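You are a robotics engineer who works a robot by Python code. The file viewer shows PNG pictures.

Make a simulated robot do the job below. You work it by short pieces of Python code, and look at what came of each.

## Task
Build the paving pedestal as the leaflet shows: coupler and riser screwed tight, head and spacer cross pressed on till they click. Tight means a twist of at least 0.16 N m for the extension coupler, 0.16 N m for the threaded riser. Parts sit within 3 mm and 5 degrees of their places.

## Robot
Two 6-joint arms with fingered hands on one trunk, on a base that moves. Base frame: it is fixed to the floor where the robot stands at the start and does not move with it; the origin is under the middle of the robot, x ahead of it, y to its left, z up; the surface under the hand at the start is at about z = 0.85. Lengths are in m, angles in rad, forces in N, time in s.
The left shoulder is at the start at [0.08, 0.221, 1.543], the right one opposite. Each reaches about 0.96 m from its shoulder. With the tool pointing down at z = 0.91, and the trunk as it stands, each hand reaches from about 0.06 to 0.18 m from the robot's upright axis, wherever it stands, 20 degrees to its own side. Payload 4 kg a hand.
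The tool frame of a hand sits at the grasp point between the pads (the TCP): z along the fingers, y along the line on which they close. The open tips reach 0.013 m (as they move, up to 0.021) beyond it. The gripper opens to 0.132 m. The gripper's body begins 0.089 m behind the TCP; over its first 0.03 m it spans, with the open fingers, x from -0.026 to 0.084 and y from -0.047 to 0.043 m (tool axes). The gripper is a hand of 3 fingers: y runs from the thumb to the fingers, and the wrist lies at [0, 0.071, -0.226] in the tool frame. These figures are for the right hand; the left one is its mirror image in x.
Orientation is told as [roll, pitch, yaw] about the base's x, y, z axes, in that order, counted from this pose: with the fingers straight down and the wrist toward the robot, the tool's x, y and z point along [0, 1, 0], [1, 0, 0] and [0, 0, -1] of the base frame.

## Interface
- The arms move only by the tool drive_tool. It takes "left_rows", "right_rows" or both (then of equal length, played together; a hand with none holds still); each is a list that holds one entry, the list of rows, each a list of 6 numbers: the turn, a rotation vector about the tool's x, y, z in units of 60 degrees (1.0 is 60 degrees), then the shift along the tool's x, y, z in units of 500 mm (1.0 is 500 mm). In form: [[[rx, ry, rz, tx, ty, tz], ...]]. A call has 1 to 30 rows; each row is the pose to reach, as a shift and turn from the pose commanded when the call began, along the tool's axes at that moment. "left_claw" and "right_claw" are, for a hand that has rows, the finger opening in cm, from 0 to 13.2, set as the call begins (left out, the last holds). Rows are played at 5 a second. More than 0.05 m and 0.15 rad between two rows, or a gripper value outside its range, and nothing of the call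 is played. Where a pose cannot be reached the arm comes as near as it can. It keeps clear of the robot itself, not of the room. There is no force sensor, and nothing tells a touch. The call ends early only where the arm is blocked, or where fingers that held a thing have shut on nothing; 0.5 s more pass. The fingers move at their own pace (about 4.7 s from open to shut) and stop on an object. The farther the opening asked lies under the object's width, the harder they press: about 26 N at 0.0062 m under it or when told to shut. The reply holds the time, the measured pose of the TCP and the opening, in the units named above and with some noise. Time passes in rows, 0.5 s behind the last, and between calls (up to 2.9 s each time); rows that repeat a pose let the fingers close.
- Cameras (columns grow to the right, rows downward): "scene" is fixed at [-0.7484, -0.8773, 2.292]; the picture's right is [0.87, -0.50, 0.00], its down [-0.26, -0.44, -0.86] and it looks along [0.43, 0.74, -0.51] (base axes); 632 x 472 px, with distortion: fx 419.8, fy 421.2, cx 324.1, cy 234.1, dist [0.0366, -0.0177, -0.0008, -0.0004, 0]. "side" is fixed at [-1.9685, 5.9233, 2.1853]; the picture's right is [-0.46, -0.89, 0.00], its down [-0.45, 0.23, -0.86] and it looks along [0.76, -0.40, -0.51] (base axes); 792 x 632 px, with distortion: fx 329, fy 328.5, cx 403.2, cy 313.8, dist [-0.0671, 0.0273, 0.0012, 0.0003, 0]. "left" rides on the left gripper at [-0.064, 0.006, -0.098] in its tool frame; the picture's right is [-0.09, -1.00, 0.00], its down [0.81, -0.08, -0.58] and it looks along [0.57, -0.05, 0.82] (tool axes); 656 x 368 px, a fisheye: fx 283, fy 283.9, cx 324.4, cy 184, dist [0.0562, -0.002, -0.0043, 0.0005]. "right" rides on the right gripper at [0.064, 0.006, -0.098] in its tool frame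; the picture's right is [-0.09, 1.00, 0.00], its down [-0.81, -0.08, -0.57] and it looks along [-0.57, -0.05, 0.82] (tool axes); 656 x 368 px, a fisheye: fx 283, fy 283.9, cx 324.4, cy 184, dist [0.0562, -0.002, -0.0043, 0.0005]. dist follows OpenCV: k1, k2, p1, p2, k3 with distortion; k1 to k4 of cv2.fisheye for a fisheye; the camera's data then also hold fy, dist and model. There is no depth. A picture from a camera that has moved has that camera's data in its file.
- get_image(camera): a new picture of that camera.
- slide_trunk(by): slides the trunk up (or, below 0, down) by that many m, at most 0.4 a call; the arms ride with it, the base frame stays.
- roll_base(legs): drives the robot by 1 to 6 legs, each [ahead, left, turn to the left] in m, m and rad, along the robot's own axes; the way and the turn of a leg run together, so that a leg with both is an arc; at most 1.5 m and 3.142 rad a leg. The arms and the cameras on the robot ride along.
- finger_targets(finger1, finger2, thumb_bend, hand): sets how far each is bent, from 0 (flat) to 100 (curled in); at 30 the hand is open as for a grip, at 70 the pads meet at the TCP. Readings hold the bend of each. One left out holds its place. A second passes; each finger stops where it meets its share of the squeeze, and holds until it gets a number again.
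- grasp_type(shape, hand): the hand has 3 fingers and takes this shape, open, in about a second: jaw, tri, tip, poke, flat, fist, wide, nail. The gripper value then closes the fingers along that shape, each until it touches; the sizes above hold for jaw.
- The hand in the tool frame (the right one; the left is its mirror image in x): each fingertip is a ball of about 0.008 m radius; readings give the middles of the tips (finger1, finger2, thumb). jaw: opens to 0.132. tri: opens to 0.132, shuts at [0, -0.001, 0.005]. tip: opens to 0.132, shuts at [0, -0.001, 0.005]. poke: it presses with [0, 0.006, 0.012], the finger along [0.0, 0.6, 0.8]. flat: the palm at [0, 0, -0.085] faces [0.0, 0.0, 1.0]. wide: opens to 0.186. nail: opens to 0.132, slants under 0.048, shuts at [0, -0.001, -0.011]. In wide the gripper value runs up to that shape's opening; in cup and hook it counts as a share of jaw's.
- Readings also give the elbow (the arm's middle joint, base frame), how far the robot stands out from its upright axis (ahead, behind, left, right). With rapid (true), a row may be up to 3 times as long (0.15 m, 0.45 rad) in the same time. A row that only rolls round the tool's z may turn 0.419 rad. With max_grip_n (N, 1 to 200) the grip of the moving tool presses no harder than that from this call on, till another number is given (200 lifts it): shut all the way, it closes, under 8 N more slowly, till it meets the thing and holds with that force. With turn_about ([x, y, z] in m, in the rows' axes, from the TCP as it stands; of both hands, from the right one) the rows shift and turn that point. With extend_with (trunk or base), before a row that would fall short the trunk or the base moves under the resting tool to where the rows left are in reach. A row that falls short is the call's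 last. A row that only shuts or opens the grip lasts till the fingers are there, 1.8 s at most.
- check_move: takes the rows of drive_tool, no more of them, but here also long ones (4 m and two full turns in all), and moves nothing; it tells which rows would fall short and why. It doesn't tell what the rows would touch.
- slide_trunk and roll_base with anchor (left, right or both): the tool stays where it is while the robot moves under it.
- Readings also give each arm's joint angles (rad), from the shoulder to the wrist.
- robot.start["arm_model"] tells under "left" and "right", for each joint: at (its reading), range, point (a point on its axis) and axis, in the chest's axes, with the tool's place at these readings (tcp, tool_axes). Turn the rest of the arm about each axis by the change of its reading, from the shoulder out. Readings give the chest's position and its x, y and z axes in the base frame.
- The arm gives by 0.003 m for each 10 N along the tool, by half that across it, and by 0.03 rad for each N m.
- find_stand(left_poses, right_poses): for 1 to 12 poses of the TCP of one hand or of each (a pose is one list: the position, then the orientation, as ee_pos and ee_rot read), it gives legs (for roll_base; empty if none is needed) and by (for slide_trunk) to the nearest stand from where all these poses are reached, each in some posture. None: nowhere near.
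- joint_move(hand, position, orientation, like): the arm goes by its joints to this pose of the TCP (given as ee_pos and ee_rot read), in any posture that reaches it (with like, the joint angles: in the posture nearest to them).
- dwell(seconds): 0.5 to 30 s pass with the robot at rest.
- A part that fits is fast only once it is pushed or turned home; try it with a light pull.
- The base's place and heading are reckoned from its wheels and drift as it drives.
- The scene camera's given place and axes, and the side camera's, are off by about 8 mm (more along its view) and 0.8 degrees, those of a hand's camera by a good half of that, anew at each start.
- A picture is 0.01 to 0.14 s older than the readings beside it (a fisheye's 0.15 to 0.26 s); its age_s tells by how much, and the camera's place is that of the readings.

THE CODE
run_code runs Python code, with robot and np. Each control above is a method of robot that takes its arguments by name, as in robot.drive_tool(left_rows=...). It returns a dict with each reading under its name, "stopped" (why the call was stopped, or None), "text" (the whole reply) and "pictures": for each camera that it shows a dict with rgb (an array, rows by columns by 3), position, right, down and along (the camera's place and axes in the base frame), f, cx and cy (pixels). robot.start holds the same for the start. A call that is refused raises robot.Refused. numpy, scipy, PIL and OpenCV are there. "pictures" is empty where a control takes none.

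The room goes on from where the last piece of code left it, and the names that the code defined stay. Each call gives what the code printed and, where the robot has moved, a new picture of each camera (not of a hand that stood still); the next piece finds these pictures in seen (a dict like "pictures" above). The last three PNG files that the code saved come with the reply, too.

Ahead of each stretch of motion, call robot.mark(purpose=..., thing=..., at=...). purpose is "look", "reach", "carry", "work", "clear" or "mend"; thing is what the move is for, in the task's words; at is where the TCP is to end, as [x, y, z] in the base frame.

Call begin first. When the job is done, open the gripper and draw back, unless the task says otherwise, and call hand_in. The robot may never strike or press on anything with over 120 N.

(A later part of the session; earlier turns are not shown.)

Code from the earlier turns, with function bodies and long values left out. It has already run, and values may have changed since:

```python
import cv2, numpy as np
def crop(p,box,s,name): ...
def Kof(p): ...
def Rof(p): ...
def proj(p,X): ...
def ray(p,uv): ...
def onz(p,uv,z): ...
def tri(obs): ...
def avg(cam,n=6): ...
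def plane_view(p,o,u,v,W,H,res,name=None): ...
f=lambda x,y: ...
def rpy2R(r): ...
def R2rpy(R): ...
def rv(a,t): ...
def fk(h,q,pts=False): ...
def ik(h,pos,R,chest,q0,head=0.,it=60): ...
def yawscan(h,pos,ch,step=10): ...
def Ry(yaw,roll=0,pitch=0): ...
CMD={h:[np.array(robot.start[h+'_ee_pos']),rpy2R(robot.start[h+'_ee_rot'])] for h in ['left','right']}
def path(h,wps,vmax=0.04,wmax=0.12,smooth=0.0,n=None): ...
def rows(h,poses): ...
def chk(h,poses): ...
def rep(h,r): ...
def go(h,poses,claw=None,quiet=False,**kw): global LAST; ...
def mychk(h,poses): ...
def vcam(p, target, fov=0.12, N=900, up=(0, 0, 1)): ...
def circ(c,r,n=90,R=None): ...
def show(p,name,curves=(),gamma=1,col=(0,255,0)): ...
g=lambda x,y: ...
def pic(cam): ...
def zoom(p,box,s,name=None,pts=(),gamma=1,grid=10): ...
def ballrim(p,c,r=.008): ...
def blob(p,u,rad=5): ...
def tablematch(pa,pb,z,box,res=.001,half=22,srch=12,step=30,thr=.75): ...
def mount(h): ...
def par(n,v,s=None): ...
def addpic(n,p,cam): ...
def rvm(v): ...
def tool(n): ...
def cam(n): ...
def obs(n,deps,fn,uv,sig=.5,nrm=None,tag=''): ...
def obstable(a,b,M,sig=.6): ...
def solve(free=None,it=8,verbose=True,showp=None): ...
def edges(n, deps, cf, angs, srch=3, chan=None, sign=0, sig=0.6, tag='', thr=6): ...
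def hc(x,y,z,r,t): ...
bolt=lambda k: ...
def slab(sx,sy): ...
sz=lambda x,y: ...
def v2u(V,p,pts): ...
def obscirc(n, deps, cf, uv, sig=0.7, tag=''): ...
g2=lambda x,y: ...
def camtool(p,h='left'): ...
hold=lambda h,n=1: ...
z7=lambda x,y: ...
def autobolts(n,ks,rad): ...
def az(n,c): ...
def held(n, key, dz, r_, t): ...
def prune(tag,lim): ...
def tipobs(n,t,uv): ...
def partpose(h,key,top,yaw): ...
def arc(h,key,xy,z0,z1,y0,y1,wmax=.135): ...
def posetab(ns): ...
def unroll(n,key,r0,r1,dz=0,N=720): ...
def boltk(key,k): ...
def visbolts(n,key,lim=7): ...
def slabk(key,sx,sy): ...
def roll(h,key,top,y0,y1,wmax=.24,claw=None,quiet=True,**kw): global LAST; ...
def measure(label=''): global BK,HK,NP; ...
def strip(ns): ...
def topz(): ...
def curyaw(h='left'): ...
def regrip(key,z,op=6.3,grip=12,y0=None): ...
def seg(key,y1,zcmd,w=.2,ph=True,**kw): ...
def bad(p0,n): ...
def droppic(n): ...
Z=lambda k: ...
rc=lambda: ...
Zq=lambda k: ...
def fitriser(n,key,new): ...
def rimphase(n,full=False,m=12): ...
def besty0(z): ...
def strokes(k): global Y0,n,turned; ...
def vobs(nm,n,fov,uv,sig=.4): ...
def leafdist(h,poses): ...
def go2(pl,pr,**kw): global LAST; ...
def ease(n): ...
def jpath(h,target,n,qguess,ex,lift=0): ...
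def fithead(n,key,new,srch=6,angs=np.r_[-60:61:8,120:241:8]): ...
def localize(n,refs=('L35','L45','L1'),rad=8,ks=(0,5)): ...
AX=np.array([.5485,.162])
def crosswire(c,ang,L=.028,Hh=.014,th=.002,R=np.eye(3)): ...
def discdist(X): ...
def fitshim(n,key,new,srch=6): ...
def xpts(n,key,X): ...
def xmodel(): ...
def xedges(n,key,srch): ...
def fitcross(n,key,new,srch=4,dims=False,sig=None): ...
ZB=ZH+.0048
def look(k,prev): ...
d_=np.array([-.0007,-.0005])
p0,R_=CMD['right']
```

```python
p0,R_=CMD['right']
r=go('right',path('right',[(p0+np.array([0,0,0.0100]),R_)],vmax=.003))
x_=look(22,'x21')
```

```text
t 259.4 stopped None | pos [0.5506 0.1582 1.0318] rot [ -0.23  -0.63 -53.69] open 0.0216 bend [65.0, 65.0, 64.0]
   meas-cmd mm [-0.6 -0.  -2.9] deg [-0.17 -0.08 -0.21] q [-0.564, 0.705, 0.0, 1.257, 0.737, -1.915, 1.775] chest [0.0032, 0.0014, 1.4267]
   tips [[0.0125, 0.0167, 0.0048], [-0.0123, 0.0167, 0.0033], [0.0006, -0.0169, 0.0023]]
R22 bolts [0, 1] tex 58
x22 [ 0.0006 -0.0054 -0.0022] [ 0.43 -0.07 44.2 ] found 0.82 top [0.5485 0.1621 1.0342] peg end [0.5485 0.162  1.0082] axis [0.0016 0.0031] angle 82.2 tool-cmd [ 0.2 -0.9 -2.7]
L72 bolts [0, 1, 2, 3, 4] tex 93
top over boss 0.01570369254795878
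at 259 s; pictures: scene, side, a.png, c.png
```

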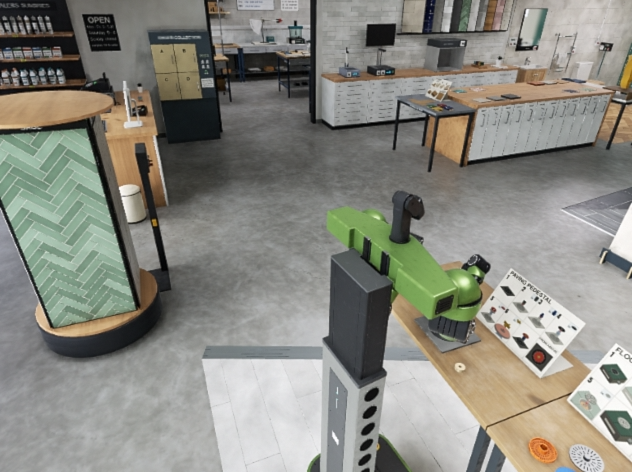

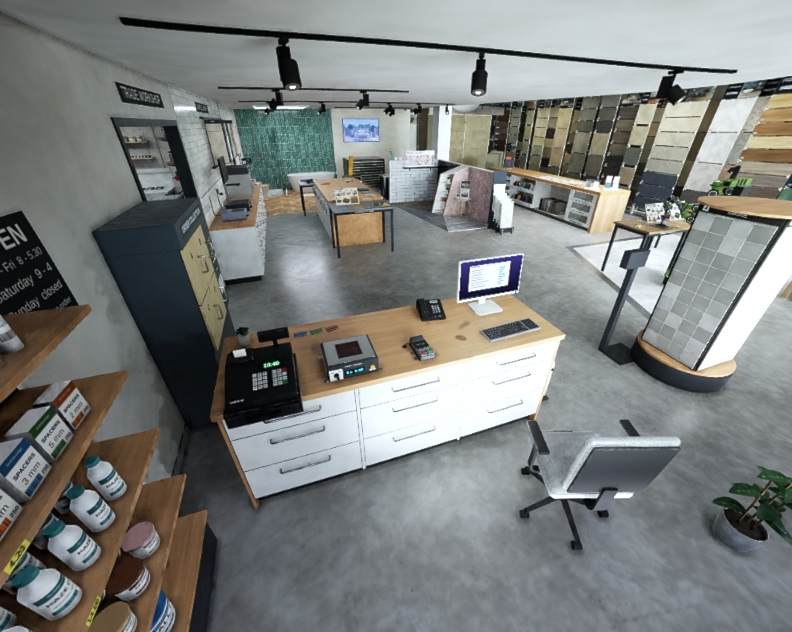

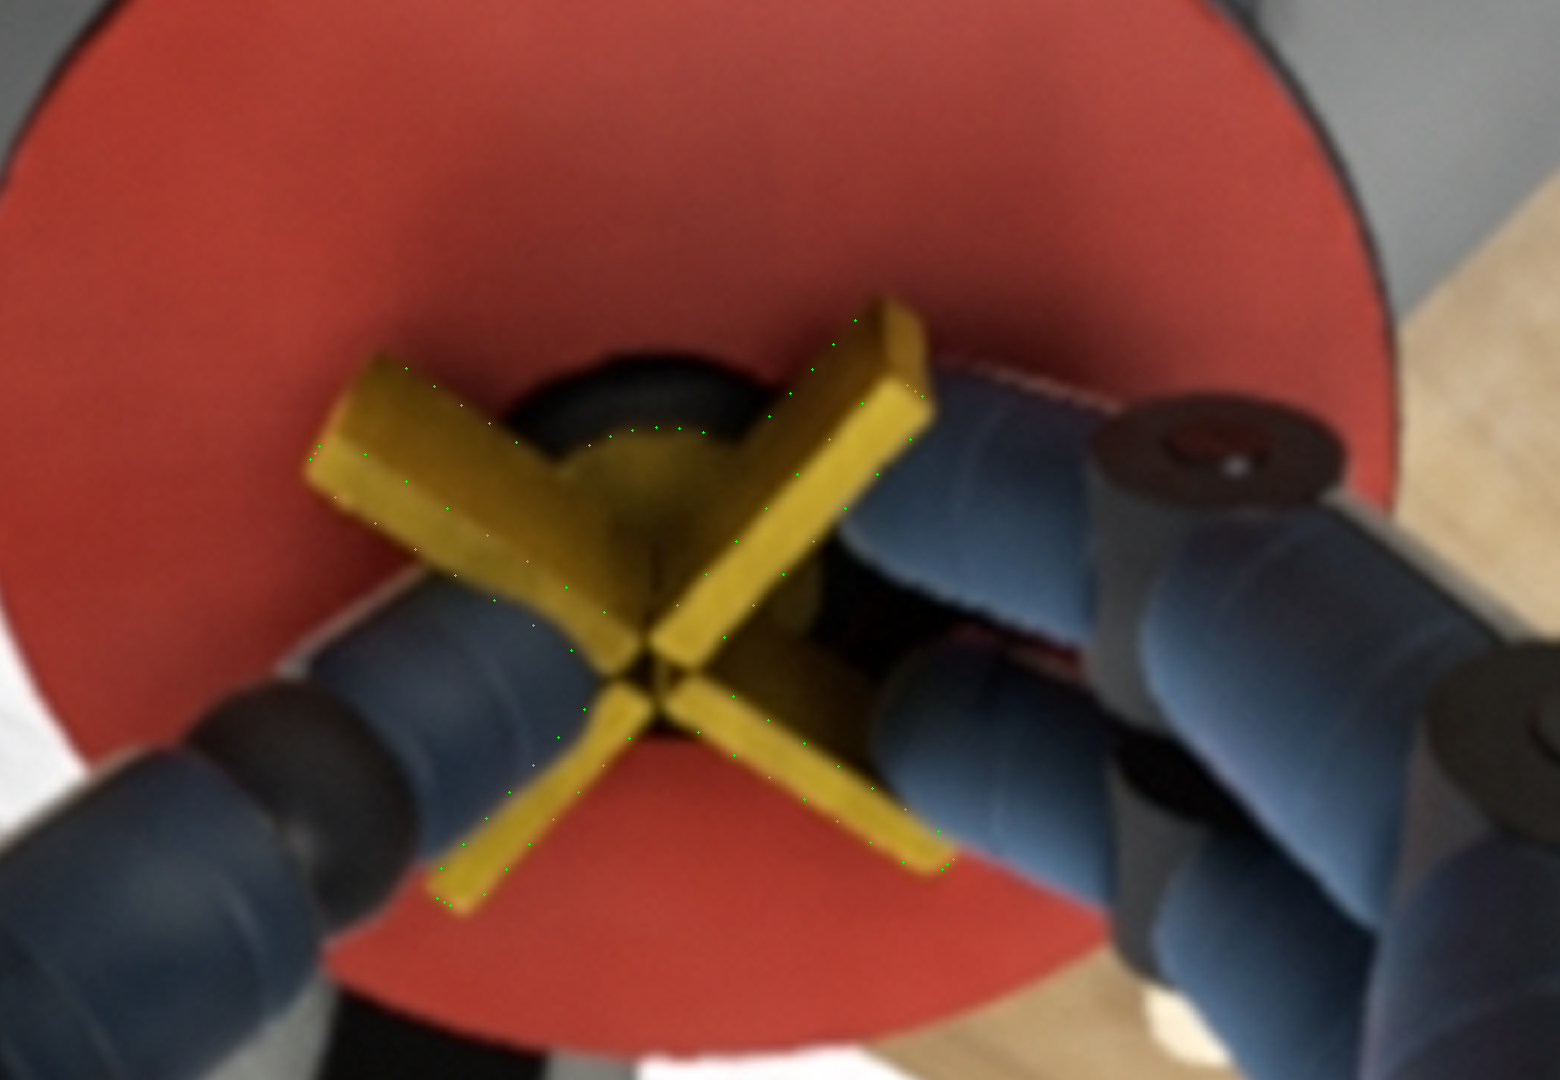

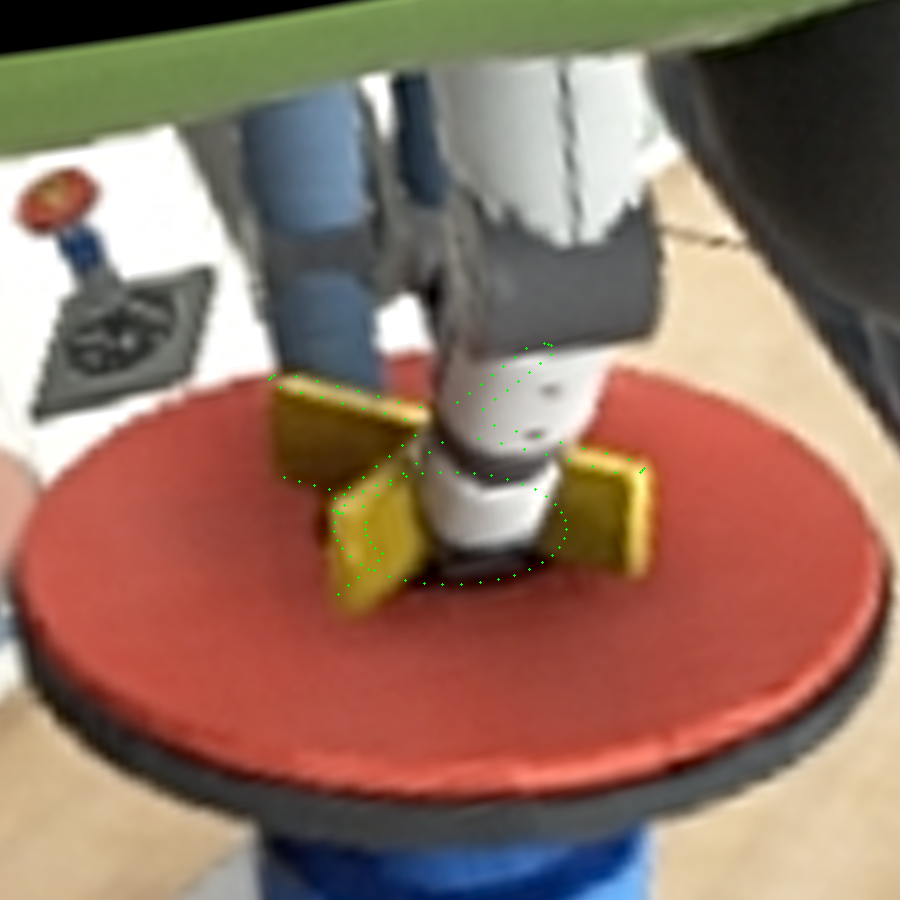

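```python
p0,R_=CMD['right']
up=p0+np.array([0,0,0.055])
end=np.array([0.47,-0.04,1.10])
P1=path('right',[(up,R_),(end,Ry(-95))])
print(len(P1))
for p,R in P1: print(np.round(p,4))
r=chk('right',P1[:30]); print(r['text'])
print(leafdist('right',P1))
print(len(hold('right')))
```

```text
11
[0.5512 0.1582 1.0424]
[0.5512 0.1582 1.0654]
[0.5481 0.1508 1.0901]
[0.5368 0.1231 1.0916]
[0.5255 0.0955 1.093 ]
[0.5142 0.0678 1.0944]
[0.5028 0.0402 1.0959]
[0.4915 0.0125 1.0973]
[ 0.4803 -0.0149  1.0987]
[ 0.4726 -0.0337  1.0997]
[ 0.47 -0.04  1.1 ]
11 rows: right hand would fall short: row 5, 6, 7, 8, 9, 10, 11 (row 5: joint 5 at its end (1 is at the shoulder); short by 0.021 m and 0.07 rad; the last pose is in reach with the trunk moved by 0.05 m; with extend_with the robot looks for a place from which the rows are in reach)
right fingertips at the last pose, as now bent (base frame): [[0.481, -0.058, 1.094], [0.457, -0.057, 1.095], [0.472, -0.024, 1.096]]
right hand would fall short: row 5, 6, 7, 8, 9, 10, 11 (row 5: joint 5 at its end (1 is at the shoulder); short by 0.021 m and 0.07 rad; the last pose is in reach with the trunk moved by 0.05 m; with extend_with the robot looks for a place from which the rows are in reach)
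right fingertips at the last pose, as now bent (base frame): [[0.481, -0.058, 1.094], [0.457, -0.057, 1.095], [0.472, -0.024, 1.096]]
[0.196 0.207 0.223 0.234 0.247 0.259 0.273 0.286 0.296 0.303 0.305]
1
at 259 s; pictures: scene, side
```

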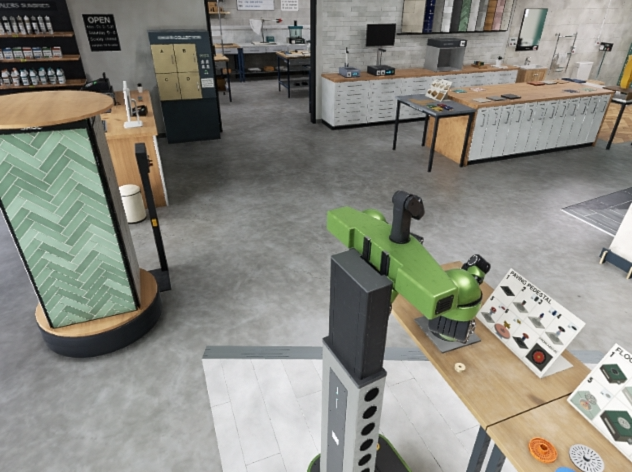

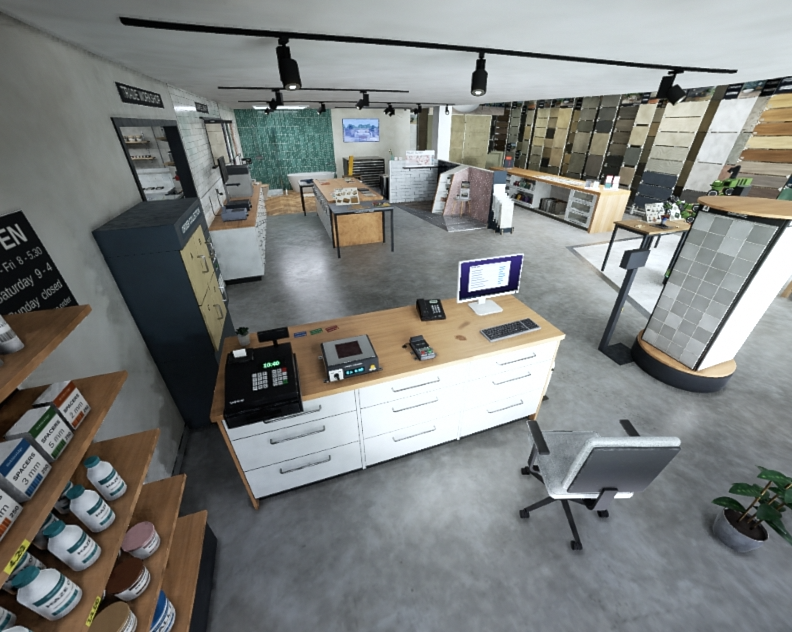

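```python
p0,R_=CMD['right']
up=p0+np.array([0,0,0.035])
good=[]
for end in ([0.48,-0.05,1.08],[0.47,-0.05,1.085],[0.45,-0.05,1.08]):
  for yw in (-105,-115,-125):
    P1=path('right',[(up,R_),(np.array(end),Ry(yw))],vmax=.03)
    r=chk('right',P1[:30]); ok='fall short' not in r['text']
    print(end,yw,len(P1),ok, leafdist('right',P1).min(), '' if ok else r['text'][:140])
    if ok: good.append((end,yw))
```

```text
12 rows: every row is in reach
right fingertips at the last pose, as now bent (base frame): [[0.487, -0.069, 1.074], [0.464, -0.064, 1.075], [0.484, -0.034, 1.076]]
[0.48, -0.05, 1.08] -105 12 True 0.194 
14 rows: every row is in reach
right fingertips at the last pose, as now bent (base frame): [[0.484, -0.07, 1.074], [0.462, -0.061, 1.075], [0.487, -0.035, 1.076]]
[0.48, -0.05, 1.08] -115 14 True 0.194 
16 rows: every row is in reach
right fingertips at the last pose, as now bent (base frame): [[0.481, -0.071, 1.074], [0.46, -0.058, 1.075], [0.49, -0.037, 1.076]]
[0.48, -0.05, 1.08] -125 16 True 0.194 
12 rows: every row is in reach
right fingertips at the last pose, as now bent (base frame): [[0.477, -0.069, 1.079], [0.454, -0.064, 1.08], [0.474, -0.034, 1.081]]
[0.47, -0.05, 1.085] -105 12 True 0.194 
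14 rows: every row is in reach
right fingertips at the last pose, as now bent (base frame): [[0.474, -0.07, 1.079], [0.452, -0.061, 1.08], [0.477, -0.035, 1.081]]
[0.47, -0.05, 1.085] -115 14 True 0.194 
16 rows: every row is in reach
right fingertips at the last pose, as now bent (base frame): [[0.471, -0.071, 1.079], [0.45, -0.058, 1.08], [0.48, -0.037, 1.081]]
[0.47, -0.05, 1.085] -125 16 True 0.194 
13 rows: every row is in reach
right fingertips at the last pose, as now bent (base frame): [[0.458, -0.069, 1.074], [0.434, -0.064, 1.075], [0.454, -0.034, 1.076]]
[0.45, -0.05, 1.08] -105 13 True 0.194 
14 rows: every row is in reach
right fingertips at the last pose, as now bent (base frame): [[0.454, -0.07, 1.074], [0.432, -0.061, 1.075], [0.457, -0.035, 1.076]]
[0.45, -0.05, 1.08] -115 14 True 0.194 
16 rows: every row is in reach
right fingertips at the last pose, as now bent (base frame): [[0.451, -0.071, 1.074], [0.43, -0.058, 1.075], [0.46, -0.037, 1.076]]
[0.45, -0.05, 1.08] -125 16 True 0.194
at 259 s; pictures: scene, side
```

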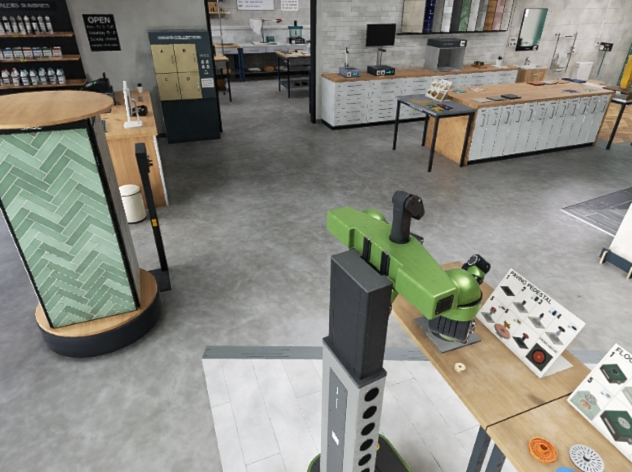

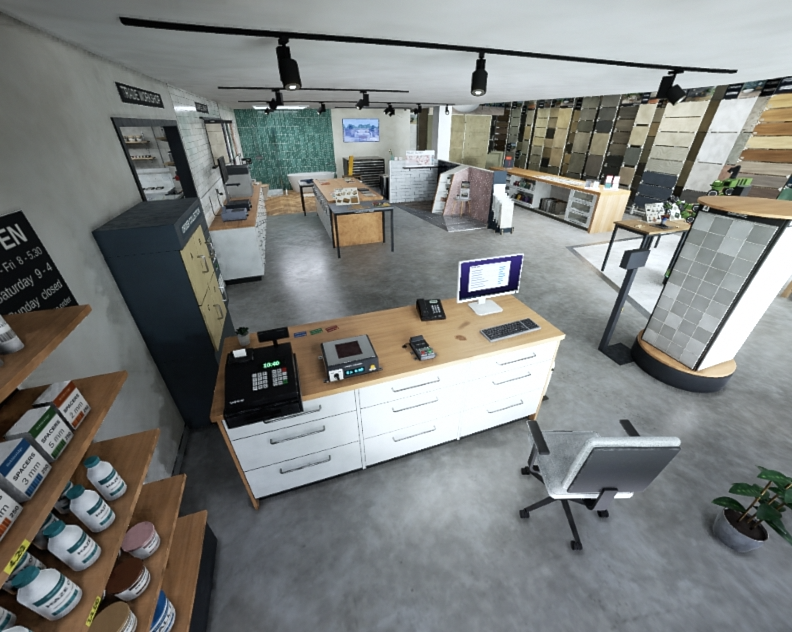

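```python
end=np.array([0.47,-0.05,1.085])
robot.mark(purpose='clear',thing='spacer cross',at=end.tolist())
p0,R_=CMD['right']
P0=[(p0+np.array([0,0,dz]),R_) for dz in (0,0.0002,0.001,0.003,0.007,0.014,0.023,0.031,0.035)]
r=go('right',P0,claw=3.8)
print(r['stopped'])
addpic('L73',pic('left'),'left')
show(vcam(cam('L73'),[*AX,1.03],.12),'b.png')
```

```text
t 262.6 stopped None | pos [0.5516 0.1582 1.0694] rot [ -0.34  -0.63 -53.69] open 0.0384 bend [59.0, 59.0, 59.0]
   meas-cmd mm [ 0.4 -0.  -0.3] deg [-0.24  0.01 -0.21] q [-0.564, 0.74, 0.0, 1.304, 0.759, -1.976, 1.836] chest [0.0033, 0.0011, 1.4268]
   tips [[0.0129, 0.027, 0.0052], [-0.0121, 0.0266, 0.0049], [0.0, -0.0296, 0.0035]]
None
at 263 s; pictures: scene, right, side, b.png
```

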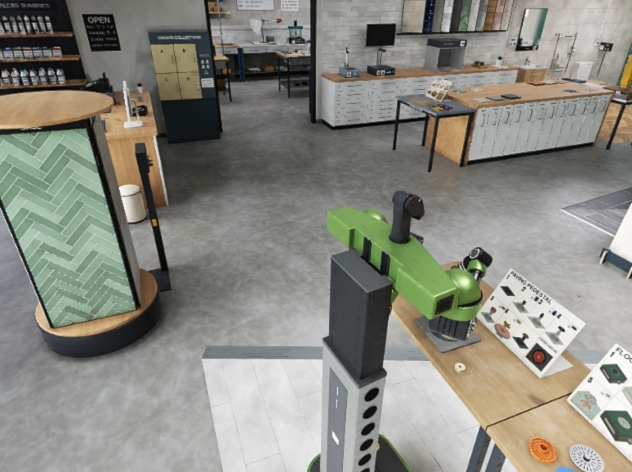

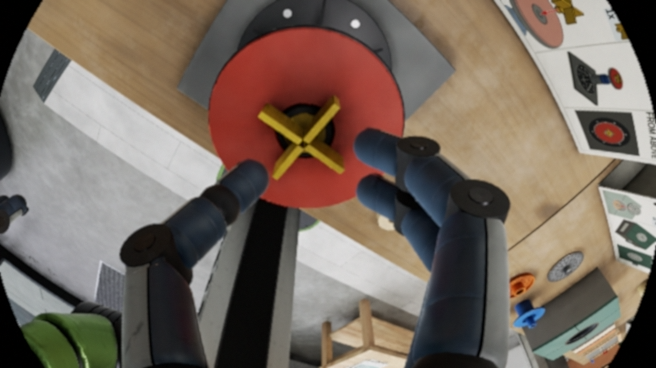

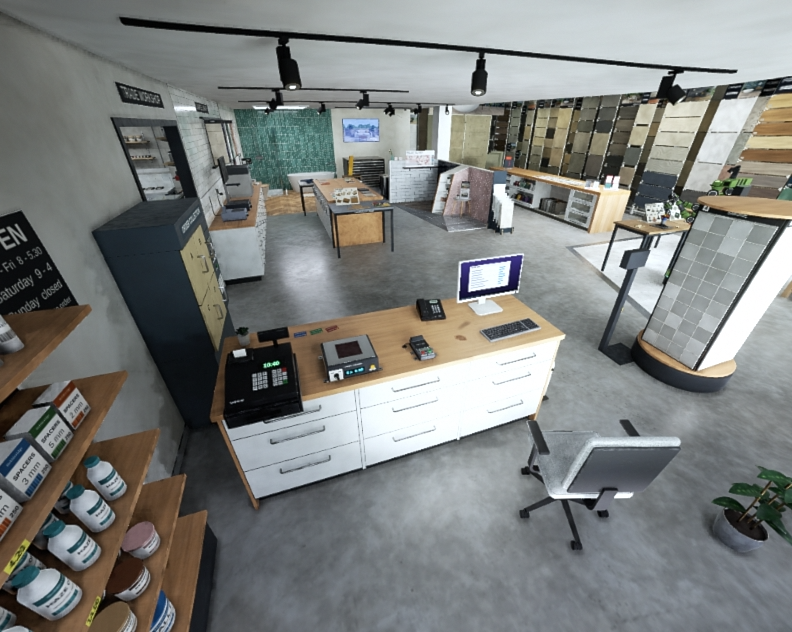

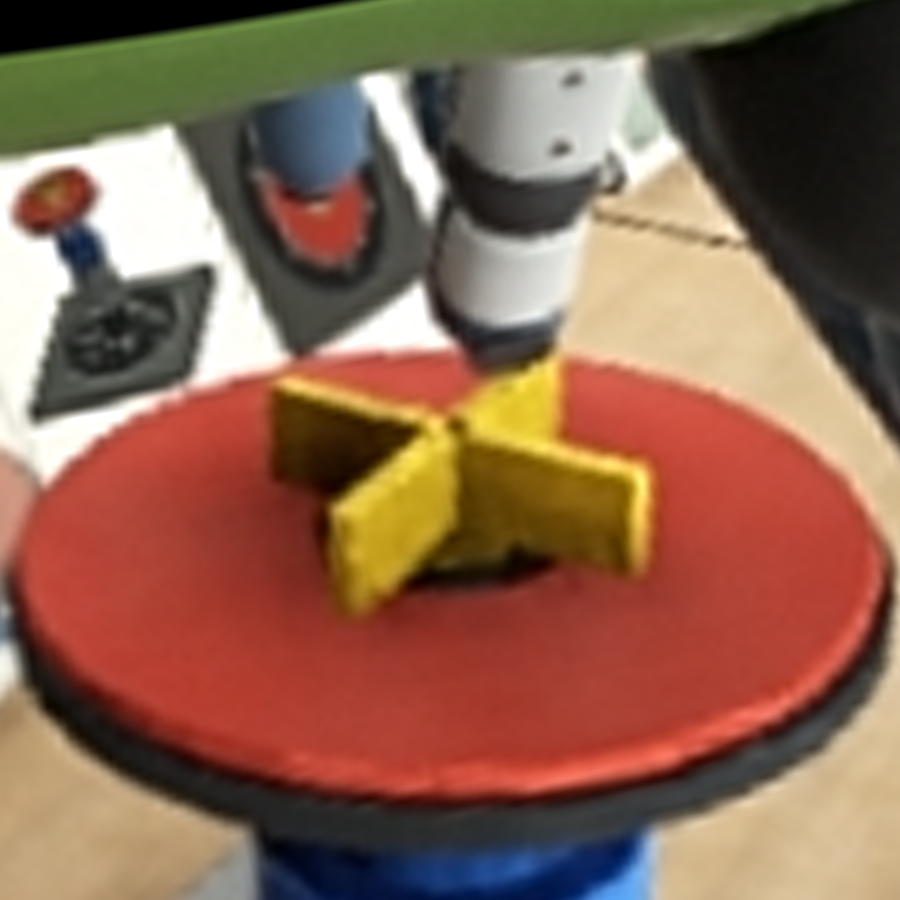

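```python
P1=path('right',[(end,Ry(-105))],vmax=.03)
r=chk('right',P1); assert 'fall short' not in r['text']
r=go('right',P1,claw=11)
addpic('L74',pic('left'),'left')
addpic('R24',pic('right'),'right')
show(vcam(cam('L74'),[*AX,.95],.36),'a.png')
from PIL import Image
Image.fromarray(np.asarray(cam('L74')['rgb']).astype(np.uint8)).resize((1640,920),Image.BICUBIC).save('b.png')
```

```text
11 rows: every row is in reach
right fingertips at the last pose, as now bent (base frame): [[0.475, -0.08, 1.079], [0.451, -0.074, 1.079], [0.478, -0.023, 1.08]]
t 265.3 stopped None | pos [ 0.4701 -0.0521  1.0845] rot [  -0.17   -0.11 -104.85] open 0.109 bend [37.0, 37.0, 37.0]
   meas-cmd mm [ 0.1 -2.1 -0.5] deg [-0.07  0.2   0.15] q [-0.265, 0.264, 0.0, 2.18, 0.646, -1.962, 2.496] chest [0.0047, 0.0011, 1.4267]
   tips [[0.0125, 0.0627, 0.0046], [-0.0117, 0.0627, 0.0052], [0.0, -0.064, 0.0053]]
at 265 s; pictures: scene, right, side, a.png, b.png
```

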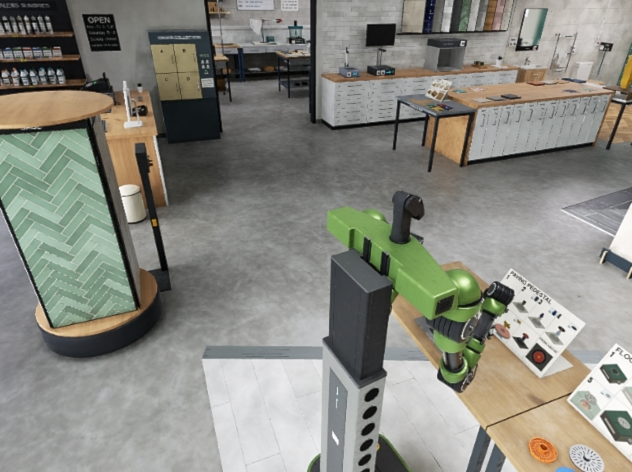

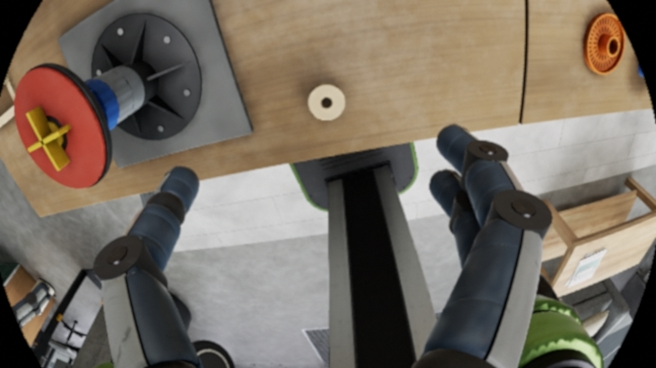

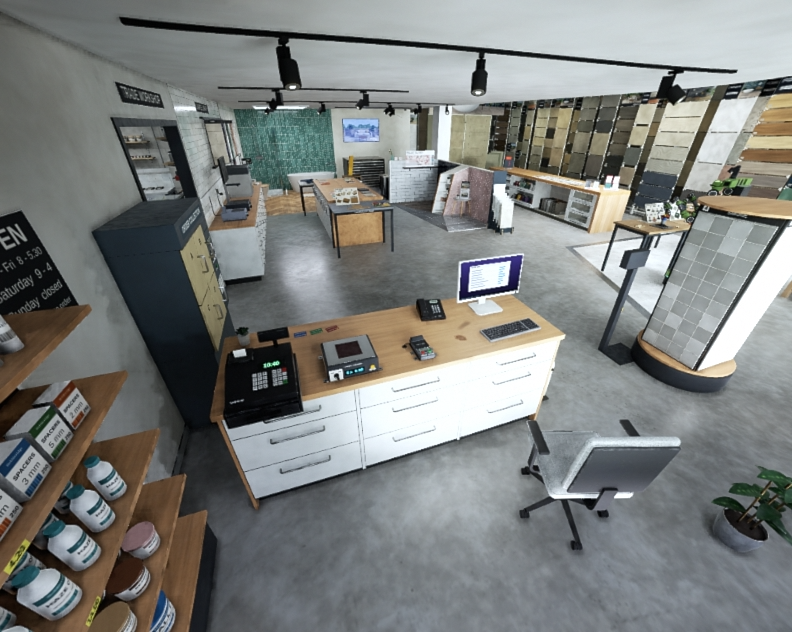

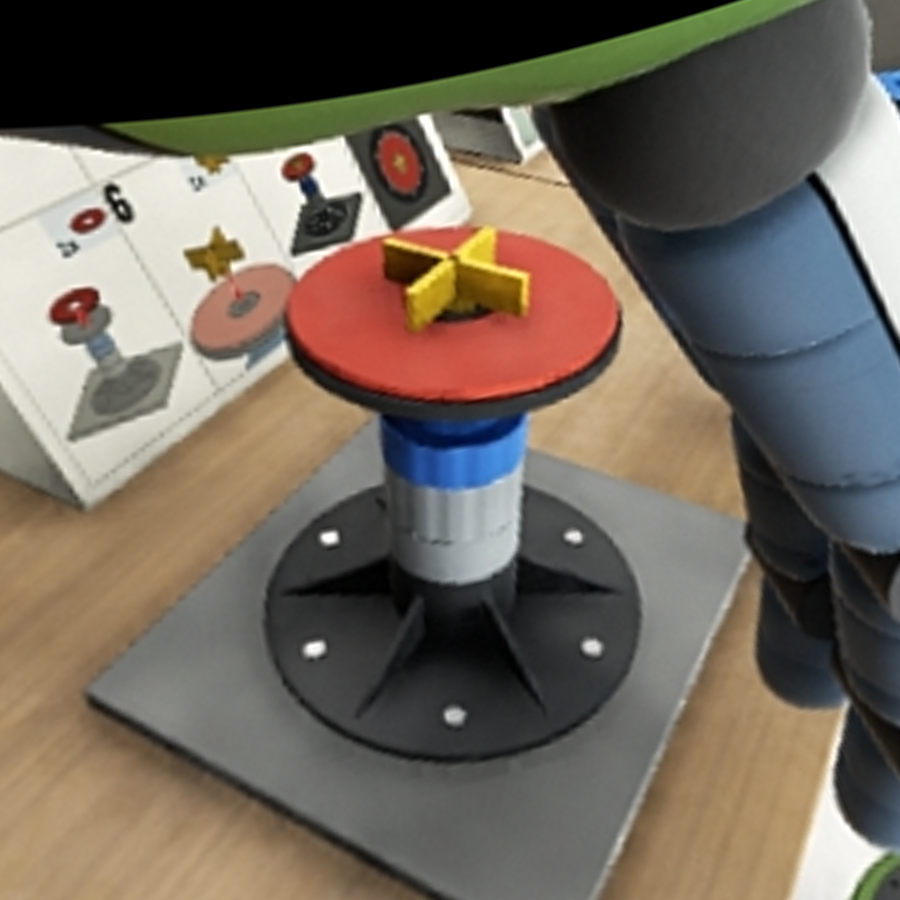

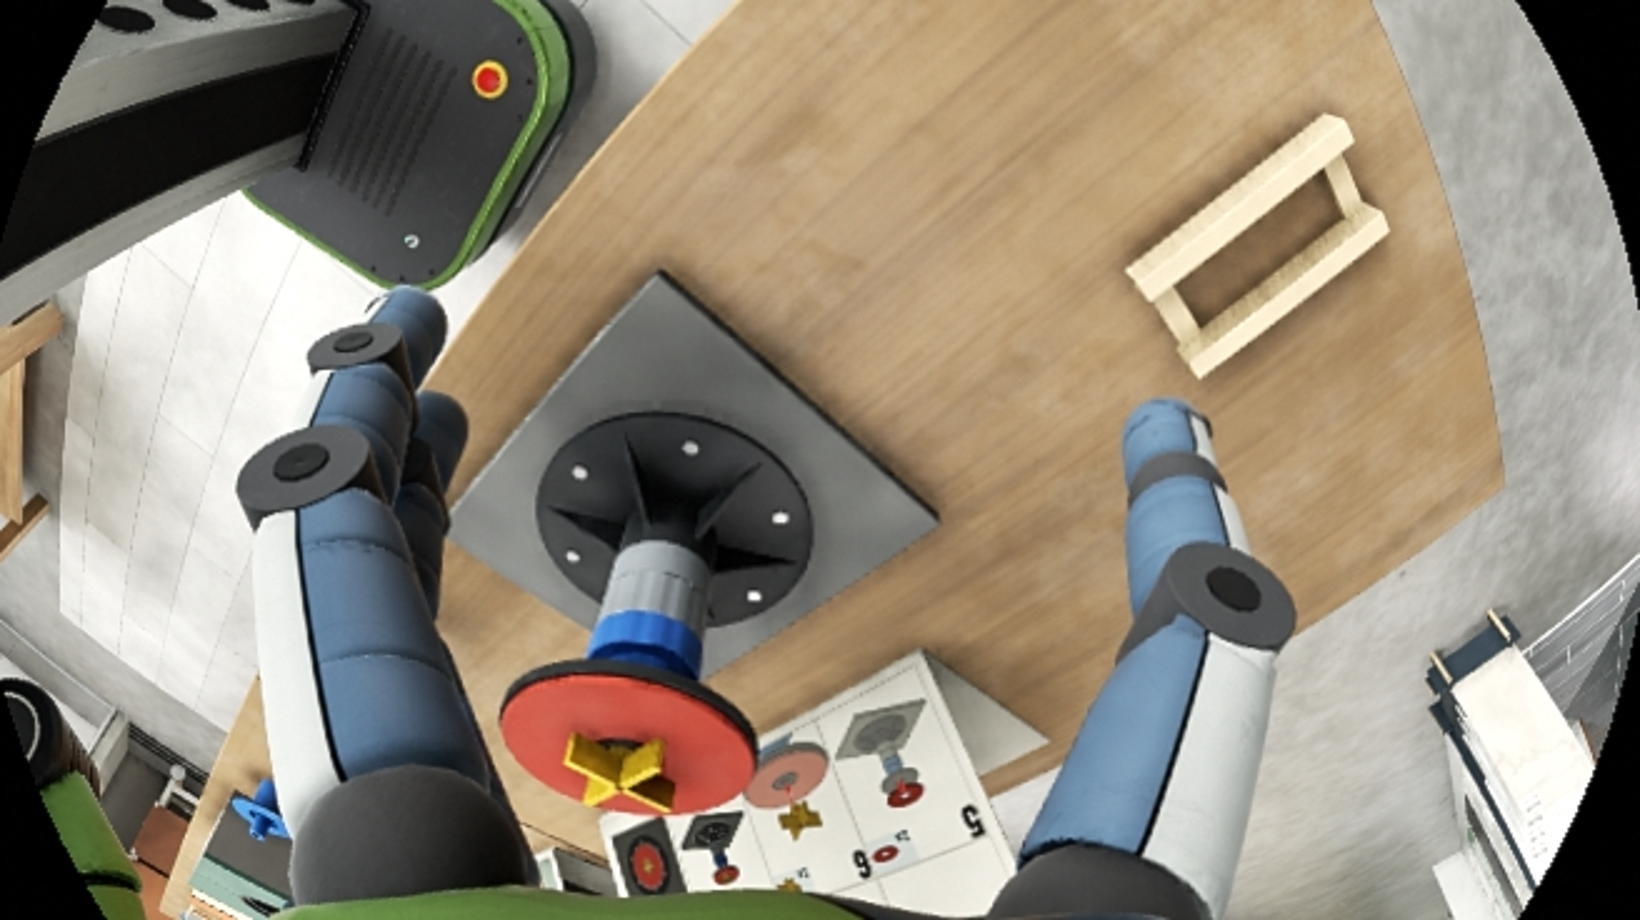

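Request:
hand_in()

```text
Handed in.
```

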